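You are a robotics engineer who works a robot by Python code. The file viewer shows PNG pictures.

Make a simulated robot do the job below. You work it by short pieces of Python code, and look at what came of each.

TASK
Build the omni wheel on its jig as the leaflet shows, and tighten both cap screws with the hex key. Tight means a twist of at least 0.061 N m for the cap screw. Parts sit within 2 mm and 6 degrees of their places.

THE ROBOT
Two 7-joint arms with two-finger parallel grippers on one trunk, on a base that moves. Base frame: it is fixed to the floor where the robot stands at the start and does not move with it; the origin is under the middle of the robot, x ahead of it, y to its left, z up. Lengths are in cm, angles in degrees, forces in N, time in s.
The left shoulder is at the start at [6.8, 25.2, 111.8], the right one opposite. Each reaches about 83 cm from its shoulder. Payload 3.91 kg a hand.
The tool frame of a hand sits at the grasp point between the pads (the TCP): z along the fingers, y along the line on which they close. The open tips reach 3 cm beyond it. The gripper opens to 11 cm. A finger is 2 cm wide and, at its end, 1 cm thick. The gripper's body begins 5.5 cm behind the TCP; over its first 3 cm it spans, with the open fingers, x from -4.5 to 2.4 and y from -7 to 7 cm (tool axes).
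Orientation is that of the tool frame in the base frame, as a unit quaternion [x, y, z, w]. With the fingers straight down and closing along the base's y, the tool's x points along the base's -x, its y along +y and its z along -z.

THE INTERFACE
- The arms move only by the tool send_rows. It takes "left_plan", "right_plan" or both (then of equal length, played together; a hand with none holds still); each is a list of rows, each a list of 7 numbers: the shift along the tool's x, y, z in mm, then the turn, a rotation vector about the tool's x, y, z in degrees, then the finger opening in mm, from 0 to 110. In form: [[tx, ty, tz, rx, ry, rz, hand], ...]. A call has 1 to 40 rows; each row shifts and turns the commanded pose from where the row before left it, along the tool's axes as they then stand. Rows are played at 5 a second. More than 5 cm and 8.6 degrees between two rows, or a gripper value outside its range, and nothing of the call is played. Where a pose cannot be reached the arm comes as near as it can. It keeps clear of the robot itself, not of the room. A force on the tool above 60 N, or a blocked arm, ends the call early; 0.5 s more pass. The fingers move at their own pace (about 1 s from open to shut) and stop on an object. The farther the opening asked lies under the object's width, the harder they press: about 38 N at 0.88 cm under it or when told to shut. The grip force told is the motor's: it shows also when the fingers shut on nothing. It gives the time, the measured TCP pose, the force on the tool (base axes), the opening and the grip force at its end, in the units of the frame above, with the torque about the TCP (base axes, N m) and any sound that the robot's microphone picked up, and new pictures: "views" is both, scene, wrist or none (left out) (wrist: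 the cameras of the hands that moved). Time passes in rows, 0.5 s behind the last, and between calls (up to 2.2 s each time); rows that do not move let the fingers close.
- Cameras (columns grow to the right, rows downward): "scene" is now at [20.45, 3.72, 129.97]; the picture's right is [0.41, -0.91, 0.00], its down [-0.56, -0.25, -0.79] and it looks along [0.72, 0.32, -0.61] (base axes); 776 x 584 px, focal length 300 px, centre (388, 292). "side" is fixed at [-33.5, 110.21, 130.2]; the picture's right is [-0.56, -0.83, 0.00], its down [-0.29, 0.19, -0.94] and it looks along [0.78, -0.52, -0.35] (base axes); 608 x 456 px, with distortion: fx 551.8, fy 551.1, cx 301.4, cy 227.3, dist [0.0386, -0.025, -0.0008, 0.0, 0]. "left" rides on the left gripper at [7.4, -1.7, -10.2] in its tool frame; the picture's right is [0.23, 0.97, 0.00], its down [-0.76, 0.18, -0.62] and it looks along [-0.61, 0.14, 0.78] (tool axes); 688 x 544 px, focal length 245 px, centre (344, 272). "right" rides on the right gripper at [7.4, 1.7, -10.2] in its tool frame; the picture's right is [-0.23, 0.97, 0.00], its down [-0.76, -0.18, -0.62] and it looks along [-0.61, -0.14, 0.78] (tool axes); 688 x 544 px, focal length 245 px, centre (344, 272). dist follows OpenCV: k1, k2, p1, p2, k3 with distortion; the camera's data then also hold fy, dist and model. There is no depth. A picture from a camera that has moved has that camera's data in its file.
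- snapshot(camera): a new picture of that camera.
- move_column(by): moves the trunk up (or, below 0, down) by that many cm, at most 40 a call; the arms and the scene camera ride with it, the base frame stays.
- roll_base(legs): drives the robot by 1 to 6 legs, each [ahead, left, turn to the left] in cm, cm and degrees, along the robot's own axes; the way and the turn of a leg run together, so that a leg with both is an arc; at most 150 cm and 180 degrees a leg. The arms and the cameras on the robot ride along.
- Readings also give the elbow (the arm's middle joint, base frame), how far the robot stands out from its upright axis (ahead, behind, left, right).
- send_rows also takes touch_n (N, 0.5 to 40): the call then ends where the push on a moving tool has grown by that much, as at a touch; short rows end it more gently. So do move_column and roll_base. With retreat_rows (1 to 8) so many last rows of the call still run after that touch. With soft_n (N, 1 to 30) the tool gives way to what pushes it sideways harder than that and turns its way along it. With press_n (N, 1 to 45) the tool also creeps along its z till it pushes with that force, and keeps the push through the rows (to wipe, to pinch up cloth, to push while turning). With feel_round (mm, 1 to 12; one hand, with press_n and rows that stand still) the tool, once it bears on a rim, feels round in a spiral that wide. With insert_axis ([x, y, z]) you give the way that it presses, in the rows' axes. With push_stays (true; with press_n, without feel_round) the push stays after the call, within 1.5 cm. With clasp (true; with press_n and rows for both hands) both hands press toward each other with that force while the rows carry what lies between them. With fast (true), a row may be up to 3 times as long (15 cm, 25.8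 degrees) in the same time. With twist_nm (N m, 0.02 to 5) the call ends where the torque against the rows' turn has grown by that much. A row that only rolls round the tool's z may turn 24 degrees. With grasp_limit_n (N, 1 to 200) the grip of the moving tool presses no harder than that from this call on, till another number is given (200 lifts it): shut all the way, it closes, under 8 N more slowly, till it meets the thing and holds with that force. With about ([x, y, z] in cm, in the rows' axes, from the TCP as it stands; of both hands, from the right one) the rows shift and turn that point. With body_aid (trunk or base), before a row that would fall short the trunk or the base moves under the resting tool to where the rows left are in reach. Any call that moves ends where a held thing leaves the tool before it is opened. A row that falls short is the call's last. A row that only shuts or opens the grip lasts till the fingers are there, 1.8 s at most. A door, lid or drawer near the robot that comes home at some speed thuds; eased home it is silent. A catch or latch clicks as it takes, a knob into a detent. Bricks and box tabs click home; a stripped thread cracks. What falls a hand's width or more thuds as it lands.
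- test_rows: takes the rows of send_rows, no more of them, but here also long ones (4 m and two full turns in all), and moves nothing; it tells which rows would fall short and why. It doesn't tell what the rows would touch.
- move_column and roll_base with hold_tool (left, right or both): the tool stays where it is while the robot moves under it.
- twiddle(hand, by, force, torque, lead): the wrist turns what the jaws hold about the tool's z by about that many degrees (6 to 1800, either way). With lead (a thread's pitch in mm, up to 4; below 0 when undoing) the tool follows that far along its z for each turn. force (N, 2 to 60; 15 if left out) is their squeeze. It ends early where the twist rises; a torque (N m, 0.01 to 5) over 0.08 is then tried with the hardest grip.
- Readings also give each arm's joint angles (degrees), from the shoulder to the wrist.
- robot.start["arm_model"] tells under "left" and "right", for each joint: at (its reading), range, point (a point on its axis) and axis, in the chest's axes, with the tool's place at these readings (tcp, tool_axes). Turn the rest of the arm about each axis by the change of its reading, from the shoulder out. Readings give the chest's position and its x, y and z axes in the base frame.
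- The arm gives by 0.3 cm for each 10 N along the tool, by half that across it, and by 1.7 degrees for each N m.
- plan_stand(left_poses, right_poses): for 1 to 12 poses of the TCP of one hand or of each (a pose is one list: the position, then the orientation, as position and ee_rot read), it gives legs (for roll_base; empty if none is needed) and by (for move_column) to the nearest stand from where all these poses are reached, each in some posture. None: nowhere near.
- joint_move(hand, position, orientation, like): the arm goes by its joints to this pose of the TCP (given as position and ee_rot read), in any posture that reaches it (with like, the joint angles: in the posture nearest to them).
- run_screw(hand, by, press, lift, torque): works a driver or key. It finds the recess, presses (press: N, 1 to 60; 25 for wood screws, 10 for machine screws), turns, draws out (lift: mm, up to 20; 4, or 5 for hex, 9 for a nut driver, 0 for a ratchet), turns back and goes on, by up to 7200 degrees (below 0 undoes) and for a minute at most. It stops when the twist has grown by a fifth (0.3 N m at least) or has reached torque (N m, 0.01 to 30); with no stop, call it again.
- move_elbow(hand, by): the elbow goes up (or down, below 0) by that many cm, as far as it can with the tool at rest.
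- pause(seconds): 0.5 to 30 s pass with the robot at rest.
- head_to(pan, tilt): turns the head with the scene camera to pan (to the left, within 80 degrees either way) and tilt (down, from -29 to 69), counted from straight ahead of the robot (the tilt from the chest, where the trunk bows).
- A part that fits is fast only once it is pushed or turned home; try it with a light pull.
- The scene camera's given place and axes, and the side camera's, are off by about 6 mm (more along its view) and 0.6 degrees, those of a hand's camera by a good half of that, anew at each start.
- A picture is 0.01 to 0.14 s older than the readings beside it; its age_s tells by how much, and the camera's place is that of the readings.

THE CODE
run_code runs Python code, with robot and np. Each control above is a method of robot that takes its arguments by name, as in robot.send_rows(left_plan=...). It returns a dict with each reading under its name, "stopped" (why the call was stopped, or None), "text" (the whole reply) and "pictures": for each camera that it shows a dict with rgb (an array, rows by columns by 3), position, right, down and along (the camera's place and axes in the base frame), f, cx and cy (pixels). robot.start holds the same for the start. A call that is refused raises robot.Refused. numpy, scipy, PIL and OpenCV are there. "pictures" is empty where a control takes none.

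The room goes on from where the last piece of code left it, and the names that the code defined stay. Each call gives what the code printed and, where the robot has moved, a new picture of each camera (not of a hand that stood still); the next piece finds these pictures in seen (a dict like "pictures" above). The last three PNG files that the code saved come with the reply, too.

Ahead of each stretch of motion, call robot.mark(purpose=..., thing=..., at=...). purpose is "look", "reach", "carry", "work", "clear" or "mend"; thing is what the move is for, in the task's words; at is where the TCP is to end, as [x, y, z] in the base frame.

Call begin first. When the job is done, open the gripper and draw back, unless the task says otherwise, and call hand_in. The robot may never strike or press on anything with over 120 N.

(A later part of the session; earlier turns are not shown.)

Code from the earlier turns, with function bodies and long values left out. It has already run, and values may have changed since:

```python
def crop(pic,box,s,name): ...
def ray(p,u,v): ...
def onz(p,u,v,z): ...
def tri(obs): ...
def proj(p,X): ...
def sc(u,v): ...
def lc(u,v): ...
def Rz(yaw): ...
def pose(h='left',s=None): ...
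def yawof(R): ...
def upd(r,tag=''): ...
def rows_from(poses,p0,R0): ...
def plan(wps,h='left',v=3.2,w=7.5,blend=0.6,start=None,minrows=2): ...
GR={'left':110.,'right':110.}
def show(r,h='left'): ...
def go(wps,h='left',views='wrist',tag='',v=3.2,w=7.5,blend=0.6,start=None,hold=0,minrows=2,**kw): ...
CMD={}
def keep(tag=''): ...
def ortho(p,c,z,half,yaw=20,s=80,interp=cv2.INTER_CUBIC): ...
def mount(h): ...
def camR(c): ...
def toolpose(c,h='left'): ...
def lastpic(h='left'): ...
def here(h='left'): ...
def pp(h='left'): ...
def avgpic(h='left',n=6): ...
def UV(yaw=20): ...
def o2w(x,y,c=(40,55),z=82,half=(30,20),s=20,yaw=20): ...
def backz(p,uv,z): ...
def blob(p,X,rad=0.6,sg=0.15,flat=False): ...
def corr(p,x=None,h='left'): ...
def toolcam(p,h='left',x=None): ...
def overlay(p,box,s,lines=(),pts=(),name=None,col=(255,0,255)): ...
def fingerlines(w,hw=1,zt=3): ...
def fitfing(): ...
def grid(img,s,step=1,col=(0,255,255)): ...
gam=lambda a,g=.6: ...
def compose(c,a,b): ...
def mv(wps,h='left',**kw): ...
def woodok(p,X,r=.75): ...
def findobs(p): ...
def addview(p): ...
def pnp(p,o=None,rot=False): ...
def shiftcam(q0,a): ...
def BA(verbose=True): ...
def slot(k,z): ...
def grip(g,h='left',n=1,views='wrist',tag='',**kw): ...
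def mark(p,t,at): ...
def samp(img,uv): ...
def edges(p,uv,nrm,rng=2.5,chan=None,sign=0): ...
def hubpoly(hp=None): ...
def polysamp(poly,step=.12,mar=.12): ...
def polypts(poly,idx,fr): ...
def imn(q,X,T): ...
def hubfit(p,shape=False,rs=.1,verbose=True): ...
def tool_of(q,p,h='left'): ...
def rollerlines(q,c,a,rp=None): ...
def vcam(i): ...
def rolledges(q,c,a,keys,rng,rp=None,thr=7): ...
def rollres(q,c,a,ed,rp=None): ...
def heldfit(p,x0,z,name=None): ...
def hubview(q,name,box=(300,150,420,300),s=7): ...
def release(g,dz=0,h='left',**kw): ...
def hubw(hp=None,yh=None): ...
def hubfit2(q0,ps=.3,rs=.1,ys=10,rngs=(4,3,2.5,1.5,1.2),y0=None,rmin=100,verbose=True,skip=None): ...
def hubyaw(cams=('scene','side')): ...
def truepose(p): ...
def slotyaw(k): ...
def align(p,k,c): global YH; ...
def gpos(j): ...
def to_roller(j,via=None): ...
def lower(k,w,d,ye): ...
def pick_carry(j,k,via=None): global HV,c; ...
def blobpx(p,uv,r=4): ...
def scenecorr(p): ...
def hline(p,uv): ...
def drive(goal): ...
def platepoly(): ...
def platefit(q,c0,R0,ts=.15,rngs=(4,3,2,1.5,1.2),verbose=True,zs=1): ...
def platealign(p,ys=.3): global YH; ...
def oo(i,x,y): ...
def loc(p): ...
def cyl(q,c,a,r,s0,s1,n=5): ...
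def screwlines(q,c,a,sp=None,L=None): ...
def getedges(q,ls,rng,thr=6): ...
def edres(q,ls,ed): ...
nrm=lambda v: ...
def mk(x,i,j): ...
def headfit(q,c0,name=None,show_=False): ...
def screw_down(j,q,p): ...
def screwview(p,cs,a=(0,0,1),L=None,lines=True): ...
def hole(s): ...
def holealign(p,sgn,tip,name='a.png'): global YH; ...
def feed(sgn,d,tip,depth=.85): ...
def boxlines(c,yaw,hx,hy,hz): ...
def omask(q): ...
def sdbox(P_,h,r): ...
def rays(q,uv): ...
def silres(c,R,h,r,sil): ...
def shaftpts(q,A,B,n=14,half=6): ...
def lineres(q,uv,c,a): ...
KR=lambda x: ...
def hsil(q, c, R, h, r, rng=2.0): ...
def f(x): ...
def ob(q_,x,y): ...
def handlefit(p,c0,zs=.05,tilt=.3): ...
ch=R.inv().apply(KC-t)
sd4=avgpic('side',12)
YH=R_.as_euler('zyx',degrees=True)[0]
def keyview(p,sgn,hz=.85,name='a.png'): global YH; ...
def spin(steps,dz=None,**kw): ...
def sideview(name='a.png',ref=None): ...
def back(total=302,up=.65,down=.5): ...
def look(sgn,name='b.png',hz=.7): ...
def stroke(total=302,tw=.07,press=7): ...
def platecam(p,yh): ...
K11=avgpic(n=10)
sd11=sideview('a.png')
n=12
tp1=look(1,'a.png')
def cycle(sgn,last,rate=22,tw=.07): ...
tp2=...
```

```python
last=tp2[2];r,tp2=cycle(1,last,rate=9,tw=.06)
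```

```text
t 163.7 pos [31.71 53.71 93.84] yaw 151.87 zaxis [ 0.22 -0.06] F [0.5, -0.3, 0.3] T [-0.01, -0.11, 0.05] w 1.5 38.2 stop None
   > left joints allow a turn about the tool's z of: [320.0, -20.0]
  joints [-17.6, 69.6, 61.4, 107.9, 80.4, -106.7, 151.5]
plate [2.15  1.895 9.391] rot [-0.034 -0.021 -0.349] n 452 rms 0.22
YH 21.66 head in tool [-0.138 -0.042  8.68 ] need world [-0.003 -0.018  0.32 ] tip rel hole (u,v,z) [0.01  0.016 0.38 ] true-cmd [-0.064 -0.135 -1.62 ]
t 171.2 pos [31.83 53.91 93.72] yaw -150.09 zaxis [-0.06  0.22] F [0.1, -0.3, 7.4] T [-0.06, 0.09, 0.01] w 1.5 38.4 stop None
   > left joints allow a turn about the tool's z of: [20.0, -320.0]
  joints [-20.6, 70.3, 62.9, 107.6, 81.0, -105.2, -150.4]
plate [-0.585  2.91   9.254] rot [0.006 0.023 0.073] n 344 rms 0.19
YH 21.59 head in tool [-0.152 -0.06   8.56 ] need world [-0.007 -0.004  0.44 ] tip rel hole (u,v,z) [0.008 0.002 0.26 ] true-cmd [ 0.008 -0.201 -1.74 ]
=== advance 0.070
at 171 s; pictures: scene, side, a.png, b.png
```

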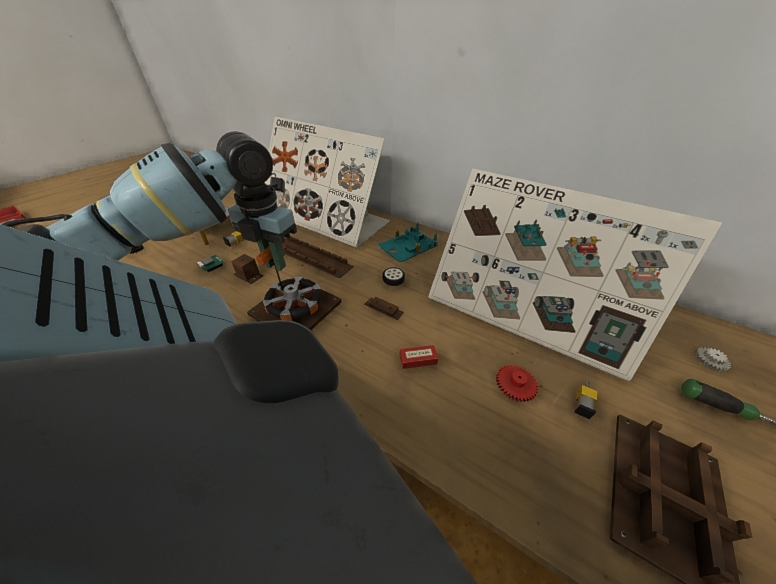

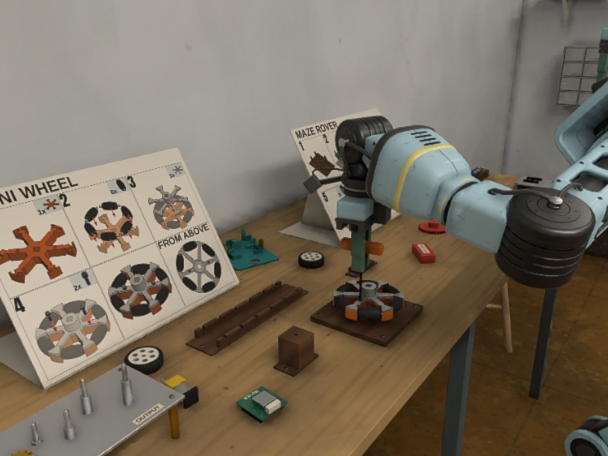

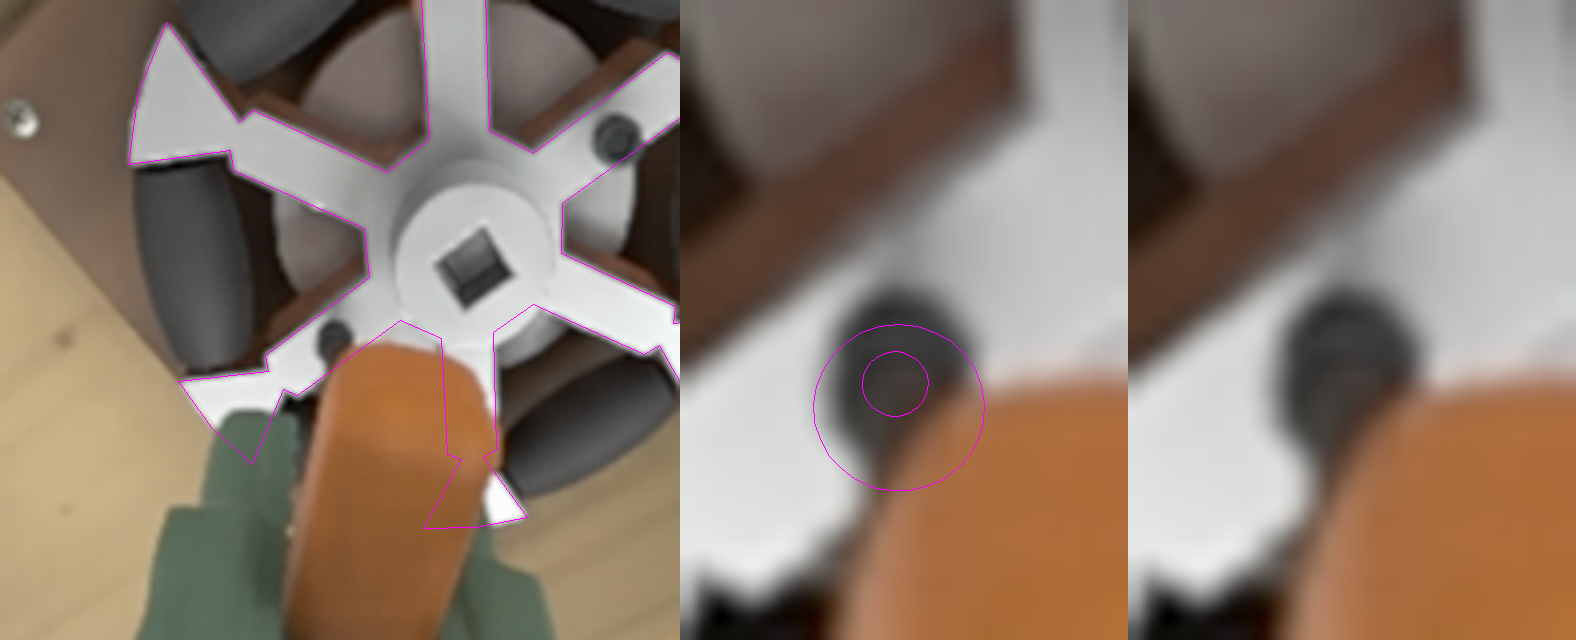

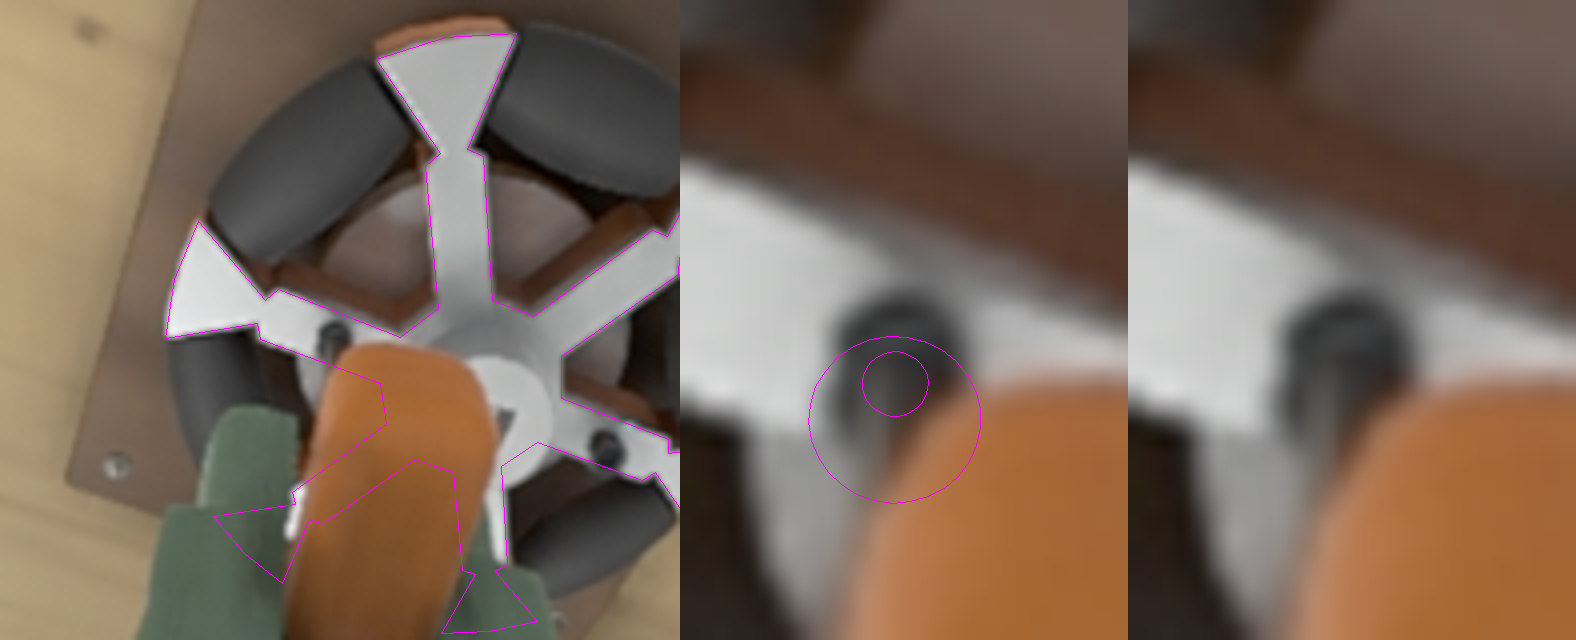

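```python
handlefit(lastpic(),ch,.1)
last=tp2[2];r,tp2=cycle(1,last,rate=9,tw=.06);sideview('c.png');handlefit(lastpic(),ch,.1)
```

```text
handle [-0.08  -0.049 -1.016 -0.032 -0.001 -0.081] 74
t 175.0 pos [31.74 53.66 93.83] yaw 151.98 zaxis [ 0.31 -0.19] F [1.5, -0.5, 1.1] T [-0.05, -0.13, 0.0] w 1.5 37.7 stop None
   > left joints allow a turn about the tool's z of: [320.0, -20.0]
  joints [-16.7, 69.3, 60.9, 107.9, 80.2, -107.0, 151.6]
plate [2.139 1.902 9.282] rot [ 0.03  -0.056 -0.043] n 441 rms 0.20
YH 21.63 head in tool [-0.138 -0.046  8.564] need world [-0.003 -0.015  0.436] tip rel hole (u,v,z) [0.009 0.012 0.264] true-cmd [-0.081 -0.132 -2.052]
t 182.5 pos [31.71 53.92 93.73] yaw -149.98 zaxis [ 0.53 -0.21] F [1.8, -0.8, 5.9] T [-0.09, -0.08, 0.02] w 1.5 38.3 stop None
   > left joints allow a turn about the tool's z of: [20.0, -320.0]
  joints [-20.2, 69.9, 63.0, 107.6, 81.1, -105.3, -150.6]
plate [-0.596  2.911  9.211] rot [-0.023  0.084  0.07 ] n 351 rms 0.18
YH 21.56 head in tool [-0.15  -0.053  8.503] need world [-0.005 -0.008  0.497] tip rel hole (u,v,z) [0.007 0.006 0.203] true-cmd [-0.062 -0.174 -2.117]
=== advance 0.057
handle [-0.082 -0.052 -1.027 -0.04   0.    -0.091] 72
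at 182 s; pictures: scene, side, a.png, b.png, c.png
```

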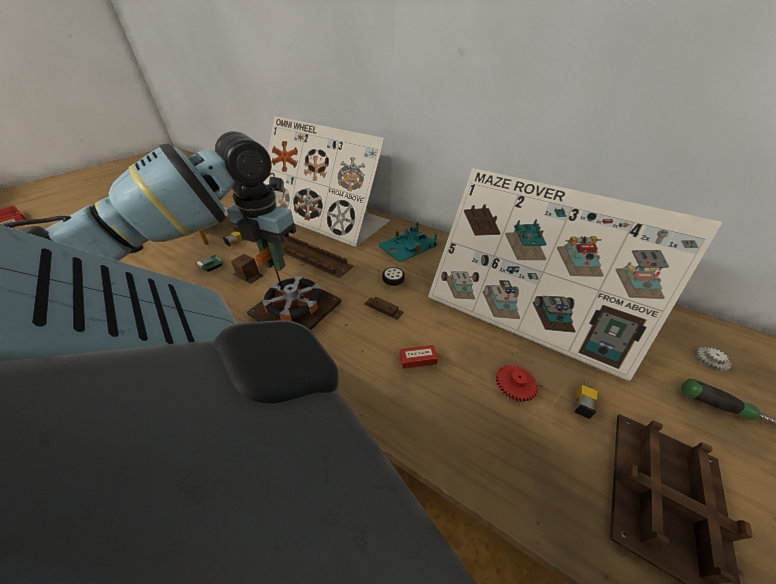

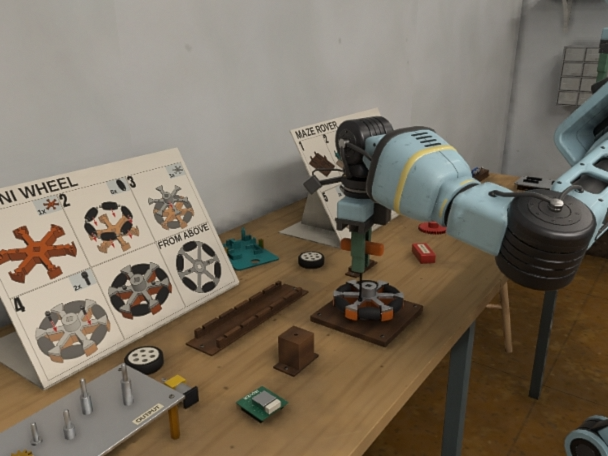

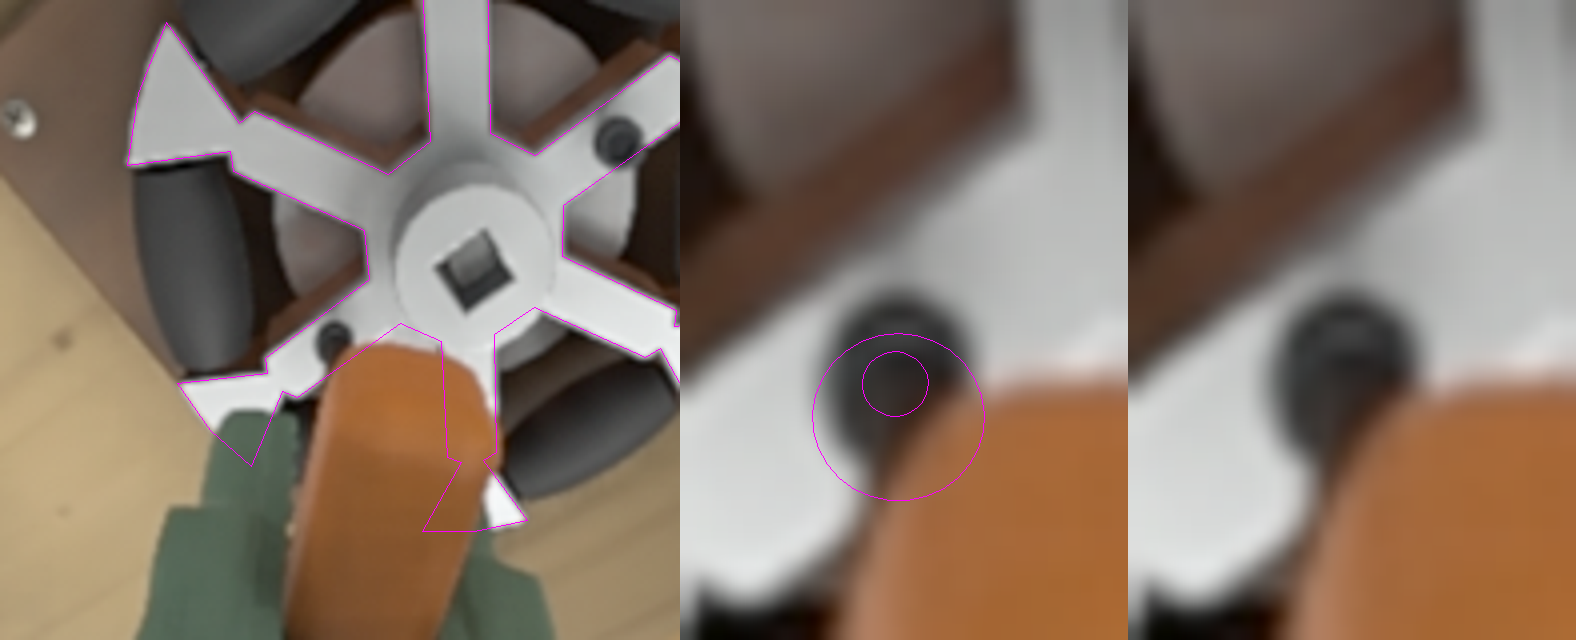

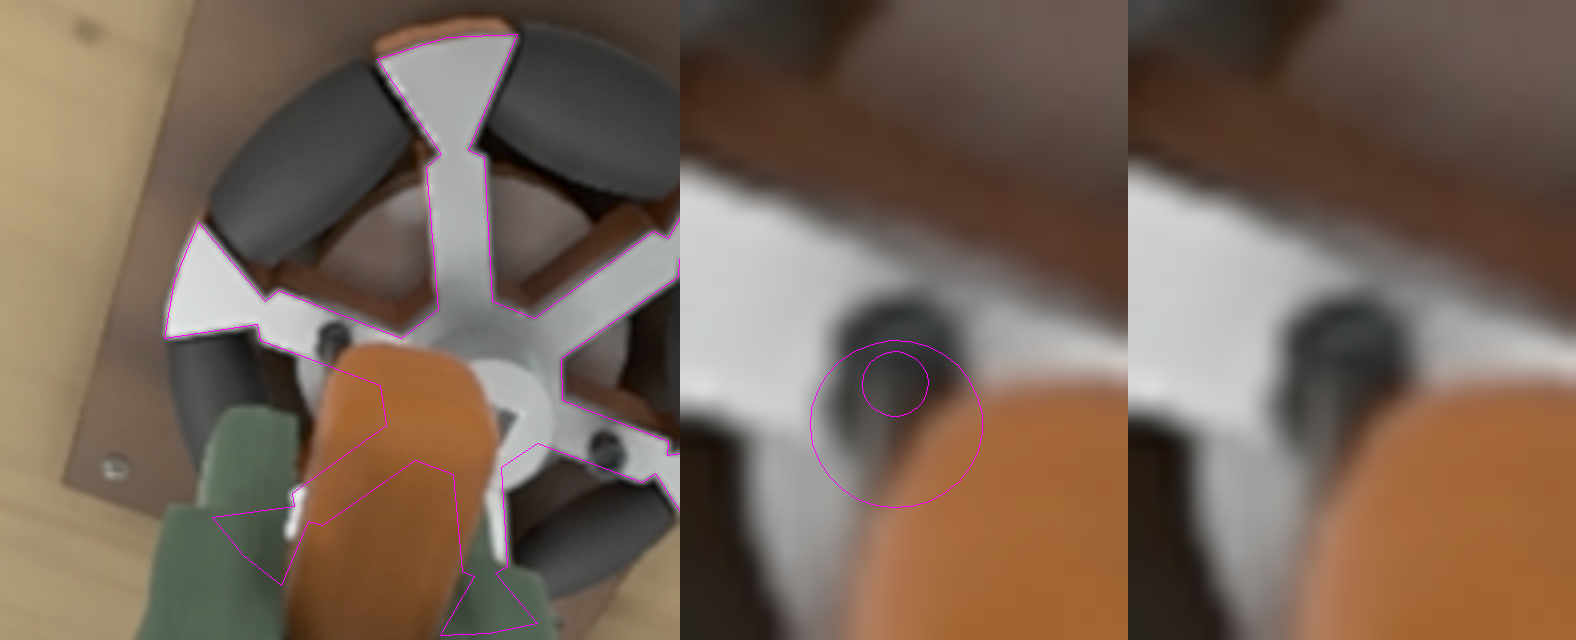

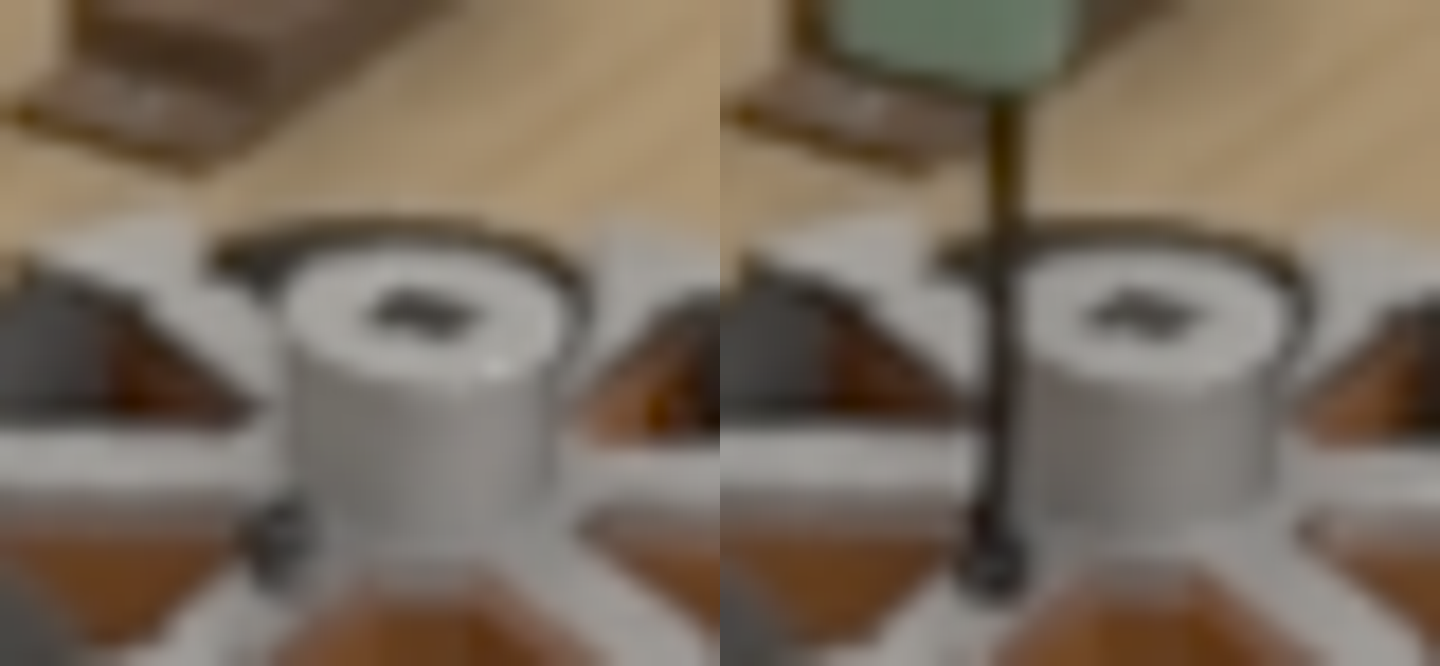

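```python
last=tp2[2];r,tp2=cycle(1,last,rate=8,tw=.06);sideview('c.png');handlefit(lastpic(),ch,.1)
```

```text
t 186.3 pos [31.71 53.68 93.98] yaw 152.09 zaxis [0.25 0.06] F [-0.7, 1.4, 7.0] T [0.08, 0.03, 0.02] w 1.5 38.3 stop None
   > left joints allow a turn about the tool's z of: [320.0, -20.0]
  joints [-15.9, 69.4, 60.6, 107.7, 80.0, -107.7, 151.4]
plate [2.254 1.946 9.499] rot [-0.046 -0.042 -0.19 ] n 455 rms 0.22
YH 21.75 head in tool [-0.029  0.003  8.79 ] need world [ 0.072 -0.11   0.21 ] tip rel hole (u,v,z) [-0.026  0.128  0.49 ] true-cmd [-0.129 -0.047 -2.15 ]
OFF
handle [-0.055 -0.072 -1.095  0.034  0.005  0.028] 73
at 186 s; pictures: scene, left, side, a.png, c.png
```

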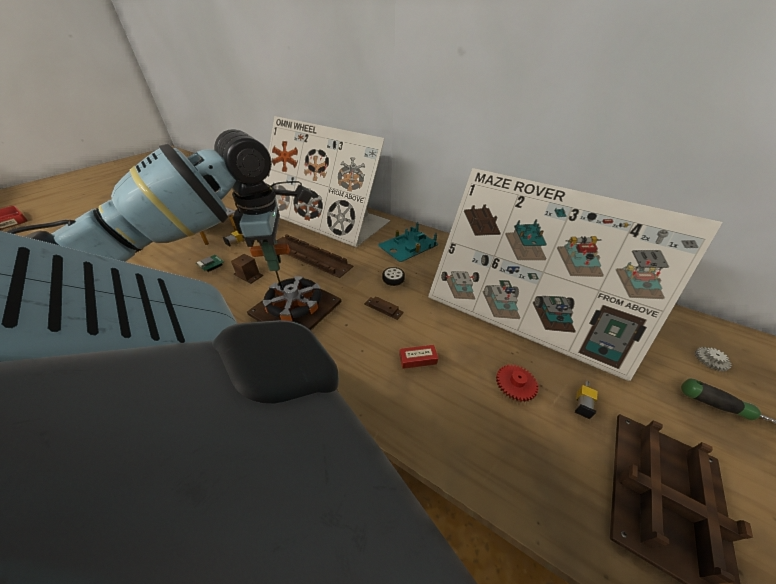

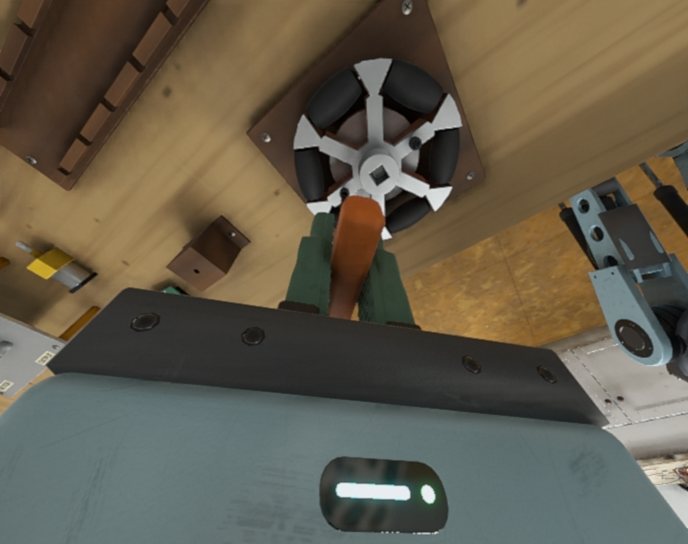

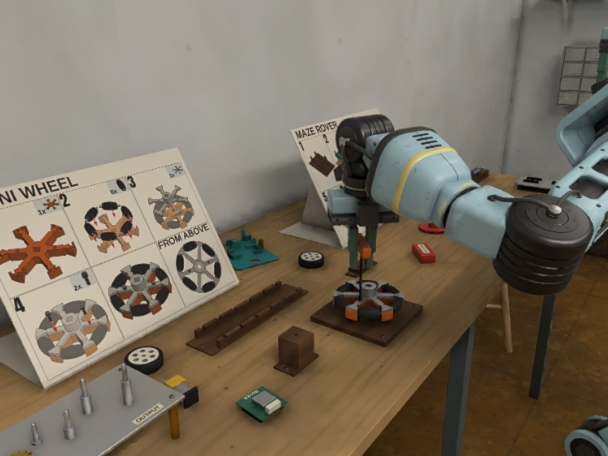

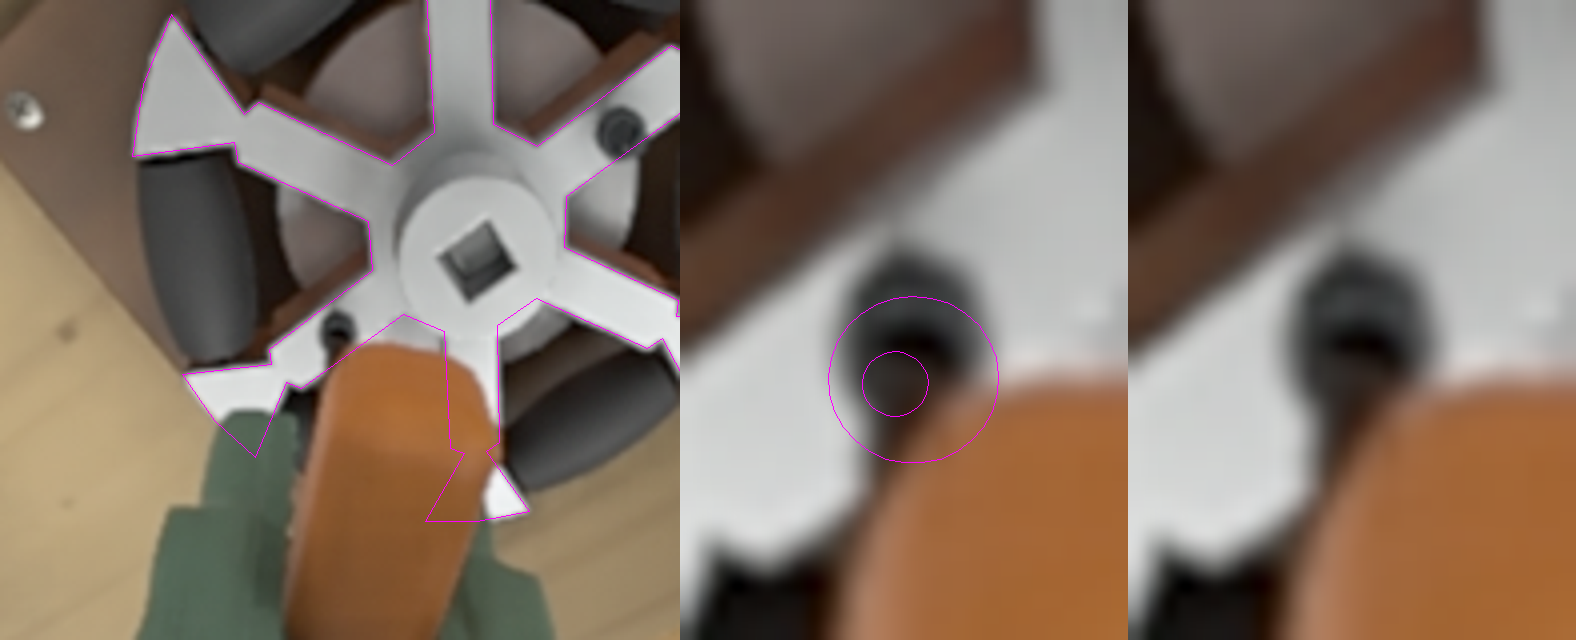

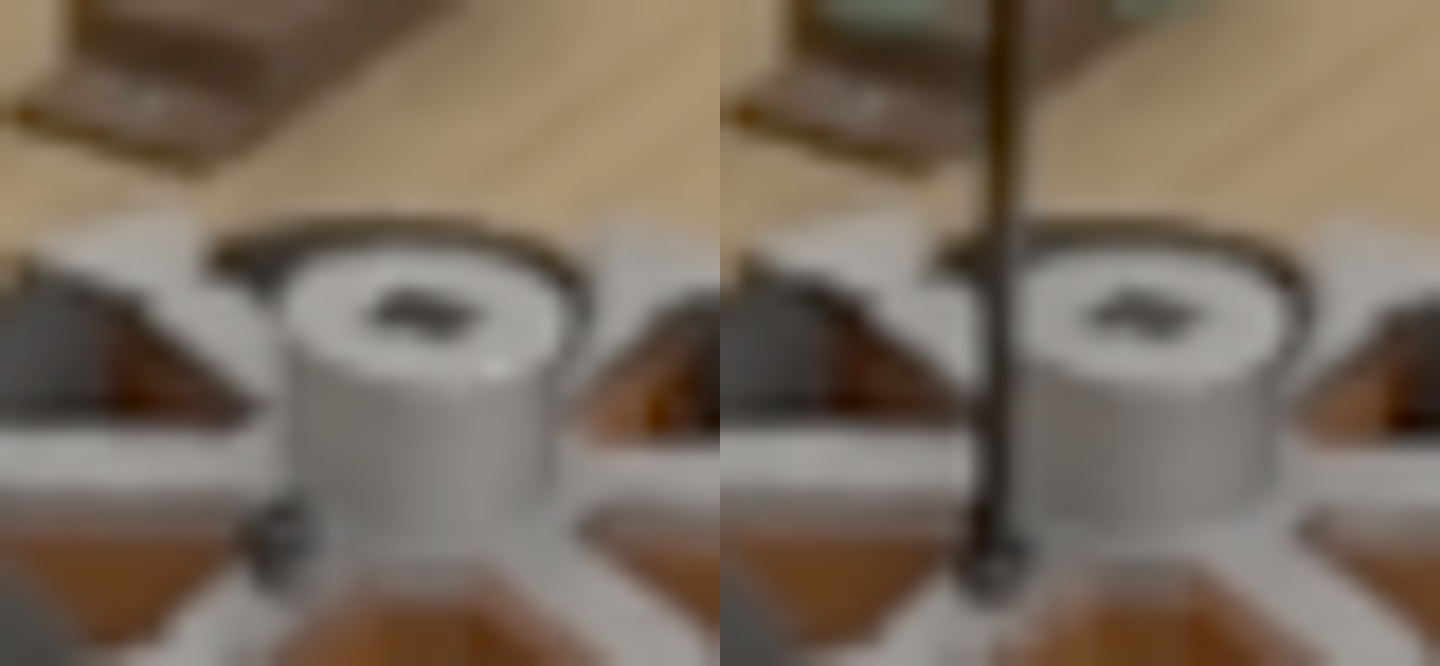

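```python
def rel(ds,**kw):
    p,R=CMD['left'];rows=[[*map(float,R.inv().apply(d)*10),0,0,0,GR['left']] for d in ds]
    r=upd(robot.send_rows(left_plan=rows,views='wrist',**kw),'rel');show(r);CMD['left']=(p+np.sum(ds,0),R);return r
mark('mend','hex key',hole(1)+[0,0,9.25])
r=rel([[0,0,.3],[.035,-.05,.14],[.035,-.05,0],[0,0,-.2],[0,0,-.24]]);tp1=look(1,'a.png')
if tp1[2]<.36 and np.hypot(*tp1[:2])<.07:
    mark('work','cap screw 1',hole(1)+[0,0,9.15])
    r=spin([0]+[302/38]*38,press_n=7,twist_nm=.06);tp2=look(1,'b.png');print(r['text'])
```

```text
t 187.5 pos [31.63 53.73 93.79] yaw 151.87 zaxis [ 0.33 -0.08] F [0.0, -0.4, 0.1] T [0.0, -0.01, 0.0] w 1.5 38.5 stop None
   > left joints allow a turn about the tool's z of: [320.0, -20.0]
plate [2.145 1.88  9.203] rot [-0.048 -0.085  0.049] n 436 rms 0.20
YH 21.70 head in tool [-0.143 -0.056  8.489] need world [-0.003 -0.003  0.511] tip rel hole (u,v,z) [0.005 0.002 0.189] true-cmd [-0.14  -0.049 -2.448]
t 189.3 pos [31.61 53.72 93.59] yaw 125.23 zaxis [ 0.51 -0.26] F [-0.5, 0.5, -1.0] T [0.0, 0.0, 0.0] w 1.5 38.3 stop stopped in row 5 (left hand): the torque grew by the amount asked; the commanded pose is now the measured one
   > left joints allow a turn about the tool's z of: [290.0, -50.0]
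   > stopped in row 5 (left hand): the torque grew by the amount asked; the commanded pose is now the measured one
  joints [-15.9, 68.9, 60.5, 108.3, 79.9, -107.3, 124.6]
plate [2.77  0.64  9.209] rot [ 0.111 -0.087 -0.099] n 481 rms 0.22
YH 21.80 head in tool [-0.146 -0.047  8.49 ] need world [-0.015 -0.006  0.51 ] tip rel hole (u,v,z) [ 0.015 -0.001  0.19 ] true-cmd [-0.251 -0.241 -2.444]
t: 189.3
left_position: [31.61, 53.72, 93.59]
left_ee_rot: [0.888, -0.46, 0.005, 0.0]
left_force: [-0.5, 0.5, -1.0]
left_ft_torque: [0.0, 0.0, 0.0]
left_grip_width: 1.5
left_gripper_force: 38.3
left_joint angles: [-15.9, 68.9, 60.5, 108.3, 79.9, -107.3, 124.6]
left_elbow: [1.99, 50.39, 103.78]
right_position: [44.33, -41.12, 116.98]
right_ee_rot: [-0.002, 1.0, -0.001, 0.001]
right_force: [-0.1, -0.2, 0.2]
right_ft_torque: [0.01, -0.01, -0.03]
right_grip_width: 11.0
right_gripper_force: 0.0
right_joint angles: [12.3, 132.0, 33.8, 102.9, -48.4, 90.9, -148.0]
right_elbow: [17.02, -55.57, 133.66]
left joints allow a turn about the tool's z of: [290.0, -50.0]
trunk travel left (down, up): [-38.1, 13.3]
robot x, y, heading: [1.33, -6.66, 0.1]
stands out: [48.1, 29.8, 65.8, 56.9]
chest position: [6.18, -6.74, 112.73]
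chest axes: [[0.8791, 0.0034, -0.4767], [-0.0038, 1.0, 0.0], [0.4767, 0.0019, 0.8791]]
head pan, tilt: [52.0, 42.0]
stopped in row 5 (left hand): the torque grew by the amount asked; the commanded pose is now the measured one
at 189 s; pictures: scene, left, side, a.png, b.png
```

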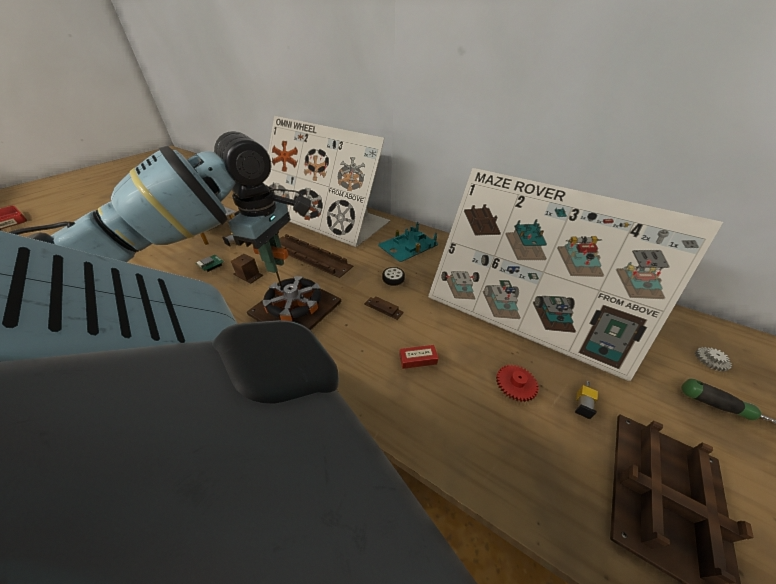

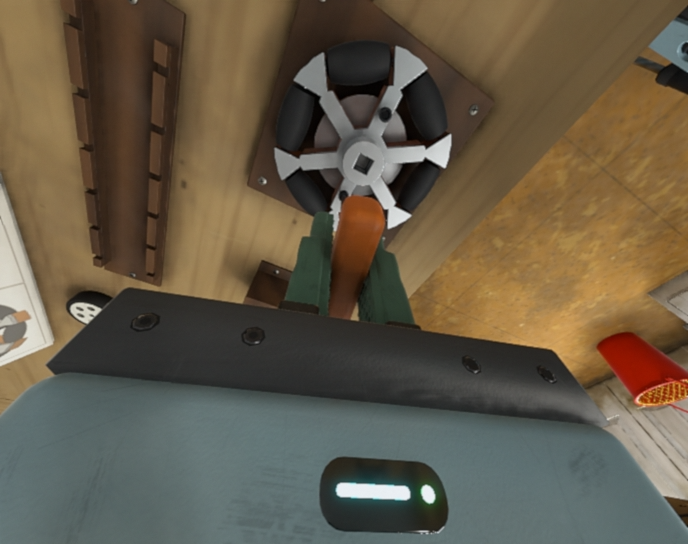

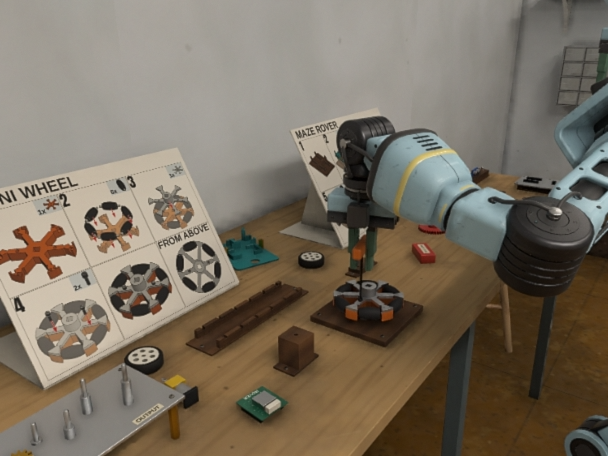

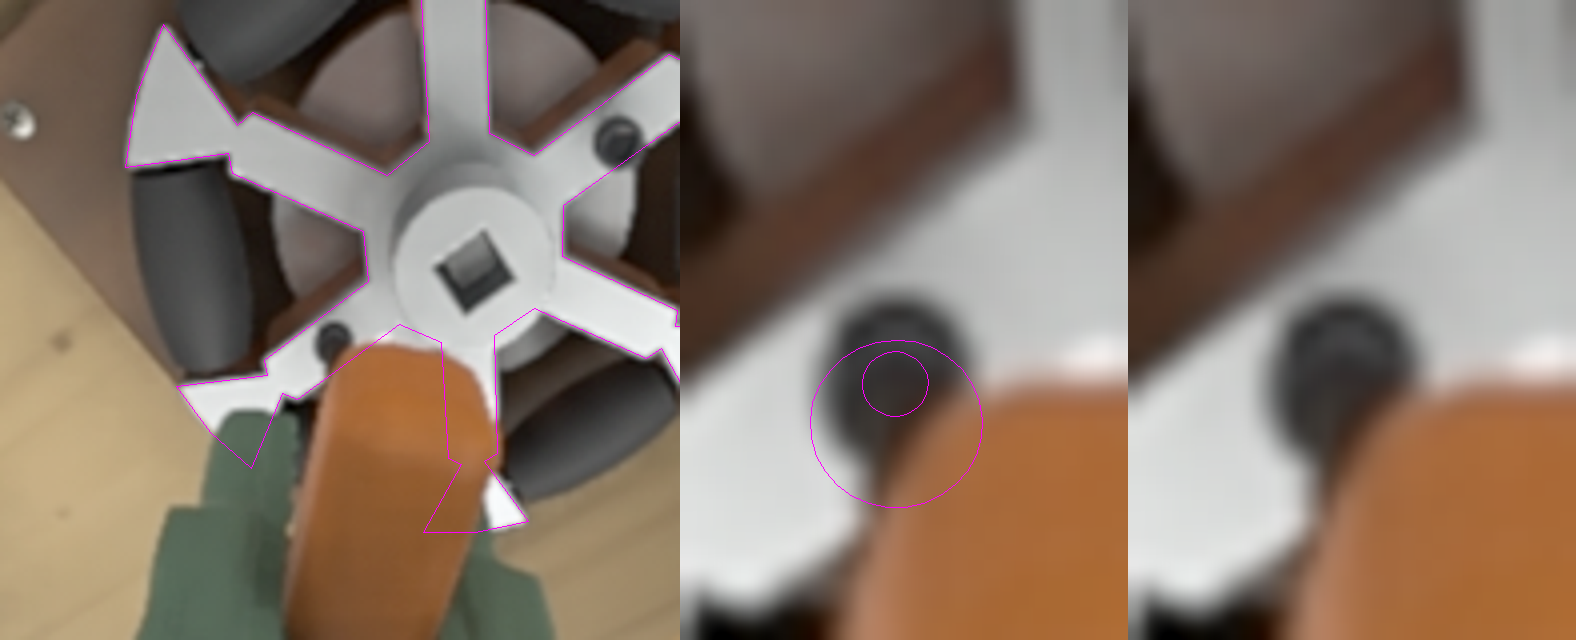

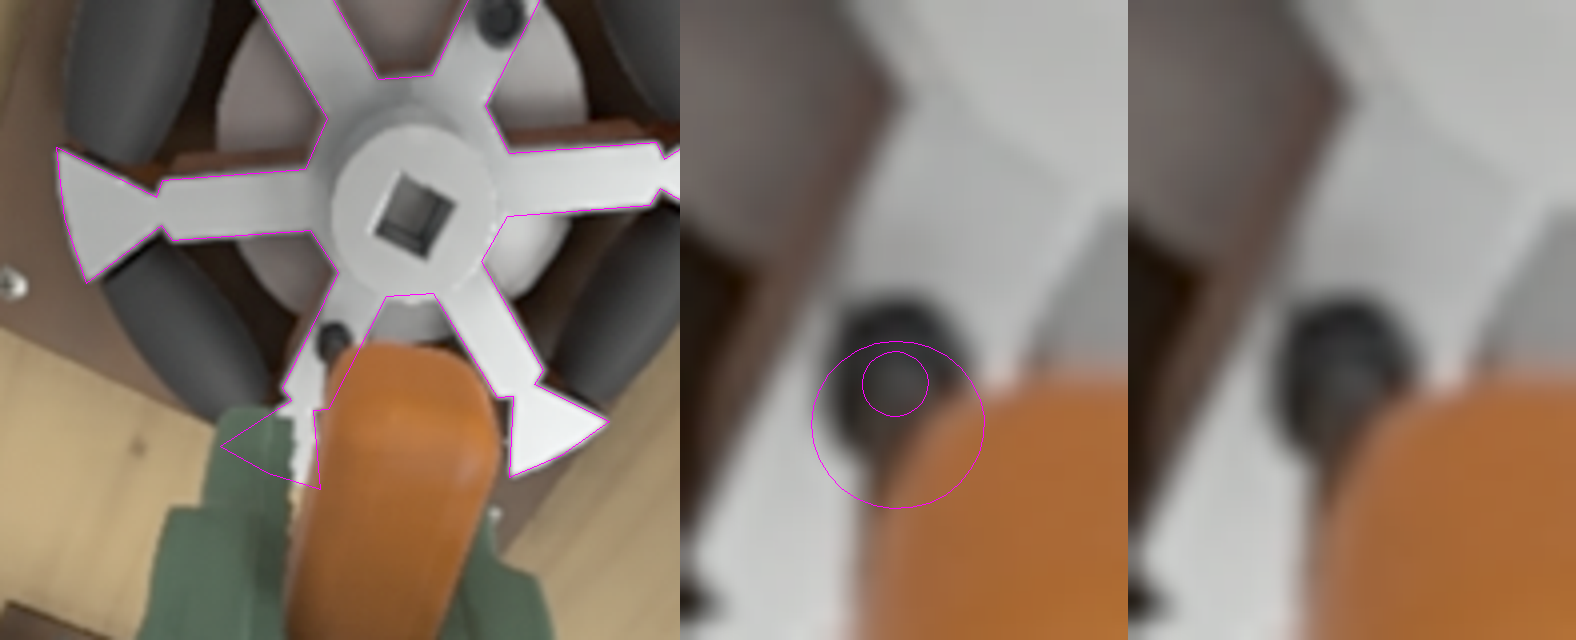

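```python
def resync():
    p=lastpic();q=platecam(p,YH);t,R=toolpose(p);CMD['left']=(t,R)
resync()
r=spin([0,1.25,1.25,1.25,1.25,0,0,0,0],press_n=6,twist_nm=.1);tp2=look(1,'b.png');print(r['text']);handlefit(lastpic(),ch,.05)
```

```text
t 192.1 pos [31.61 53.75 93.59] yaw 120.10 zaxis [ 0.75 -0.3 ] F [0.0, -1.0, 6.7] T [-0.01, 0.02, 0.06] w 1.5 37.9 stop None
   > left joints allow a turn about the tool's z of: [290.0, -50.0]
  joints [-15.9, 68.8, 60.5, 108.0, 79.9, -107.1, 119.4]
plate [2.808 0.442 9.209] rot [-0.014  0.002  1.022] n 479 rms 0.20
YH 20.78 head in tool [-0.146 -0.046  8.482] need world [-0.017 -0.003  0.518] tip rel hole (u,v,z) [ 0.017 -0.003  0.182] true-cmd [-0.099 -0.001 -0.116]
t: 192.1
left_position: [31.61, 53.75, 93.59]
left_ee_rot: [0.866, -0.499, 0.007, -0.001]
left_force: [0.0, -1.0, 6.7]
left_mean force: [0.59, -0.5, 5.92]
left_ft_torque: [-0.01, 0.02, 0.06]
left_grip_width: 1.5
left_gripper_force: 37.9
left_joint angles: [-15.9, 68.8, 60.5, 108.0, 79.9, -107.1, 119.4]
left_elbow: [1.99, 50.39, 103.78]
right_position: [44.31, -41.18, 116.96]
right_ee_rot: [-0.002, 1.0, -0.001, 0.001]
right_force: [0.4, -0.3, 0.5]
right_mean force: [-0.04, -0.06, -0.03]
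right_ft_torque: [-0.01, 0.02, 0.0]
right_grip_width: 11.0
right_gripper_force: 0.1
right_joint angles: [12.3, 132.0, 33.8, 102.9, -48.5, 90.9, -148.0]
right_elbow: [17.02, -55.57, 133.66]
left joints allow a turn about the tool's z of: [290.0, -50.0]
trunk travel left (down, up): [-38.1, 13.3]
robot x, y, heading: [1.33, -6.66, 0.1]
stands out: [48.1, 29.8, 65.8, 57.0]
chest position: [6.16, -6.79, 112.74]
chest axes: [[0.8792, 0.0036, -0.4765], [-0.0039, 1.0, 0.0005], [0.4765, 0.0014, 0.8792]]
head pan, tilt: [52.0, 42.0]
handle [-0.042 -0.062 -1.063 -0.035  0.003  0.138] 72
at 192 s; pictures: scene, left, side, b.png
```

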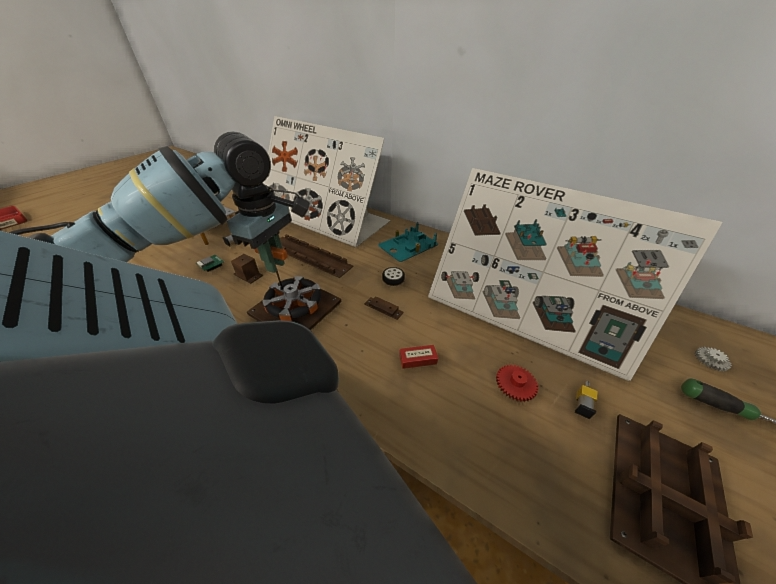

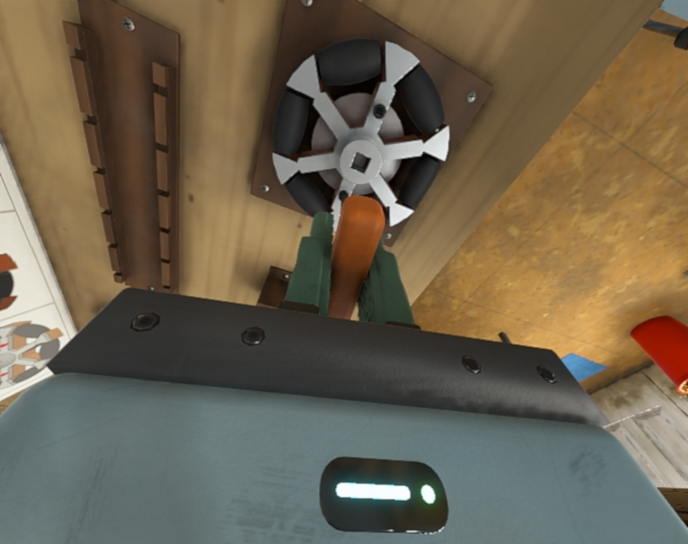

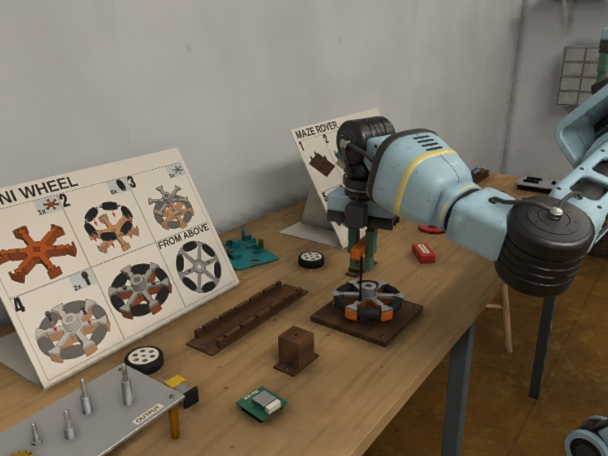

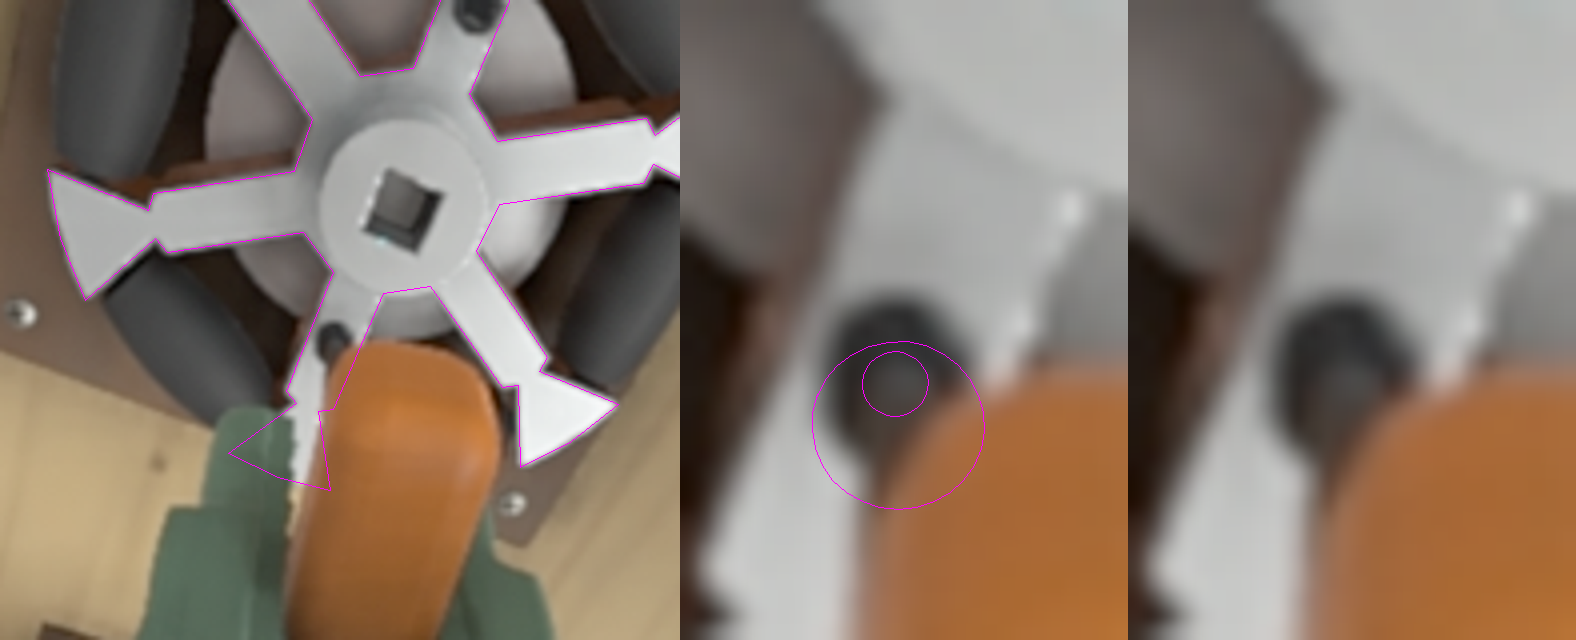

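```python
def tq(n=8):
    T=[];F=[]
    for _ in range(n):
        r=robot.snapshot(camera='left')
        if 'left_ft_torque' not in r: print(list(r.keys()));break
        T.append(r['left_ft_torque']);F.append(r['left_force'])
    if T: print(np.array(T)[:,2],'mean',np.mean(T,0),np.mean(F,0), r.get('t'))
tq()
```

```text
['stopped', 'text', 'taken', 'pictures']
at 192 s; pictures: none, as the robot has not moved
```

```python
mark('work','cap screw 1 (tighten with hex key)',CMD['left'][0])
r=spin([1.5]*6+[0,0],press_n=6,twist_nm=.06)
print(r['text'])
tp=look(1)
```

```text
t 195.1 pos [31.61 53.74 93.59] yaw 111.19 zaxis [ 0.86 -0.17] F [1.4, -1.1, 6.2] T [-0.03, -0.02, 0.11] w 1.5 37.7 stop None
   > left joints allow a turn about the tool's z of: [280.0, -60.0]
  joints [-16.0, 68.7, 60.6, 108.3, 79.8, -107.0, 110.6]
t: 195.1
left_position: [31.61, 53.74, 93.59]
left_ee_rot: [0.825, -0.565, 0.007, -0.003]
left_force: [1.4, -1.1, 6.2]
left_mean force: [1.3, -0.95, 6.17]
left_ft_torque: [-0.03, -0.02, 0.11]
left_grip_width: 1.5
left_gripper_force: 37.7
left_joint angles: [-16.0, 68.7, 60.6, 108.3, 79.8, -107.0, 110.6]
left_elbow: [1.81, 50.1, 103.61]
right_position: [44.32, -41.18, 116.96]
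right_ee_rot: [-0.002, 1.0, -0.001, 0.001]
right_force: [0.6, 0.0, 0.0]
right_mean force: [-0.18, -0.01, -0.32]
right_ft_torque: [-0.03, 0.02, 0.0]
right_grip_width: 11.0
right_gripper_force: 0.1
right_joint angles: [12.3, 132.0, 33.8, 102.9, -48.5, 90.9, -148.0]
right_elbow: [17.02, -55.57, 133.66]
left joints allow a turn about the tool's z of: [280.0, -60.0]
trunk travel left (down, up): [-38.1, 13.3]
robot x, y, heading: [1.33, -6.66, 0.1]
stands out: [48.1, 29.8, 65.8, 57.0]
chest position: [6.17, -6.79, 112.74]
chest axes: [[0.8791, 0.0036, -0.4766], [-0.0039, 1.0, 0.0005], [0.4766, 0.0014, 0.8791]]
head pan, tilt: [52.0, 42.0]
plate [2.85  0.049 9.205] rot [ 0.083 -0.055  1.253] n 466 rms 0.20
YH 19.53 head in tool [-0.142 -0.046  8.478] need world [-0.019 -0.006  0.521] tip rel hole (u,v,z) [ 0.019 -0.001  0.179] true-cmd [-0.069  0.004 -0.117]
at 195 s; pictures: scene, left, side, b.png
```

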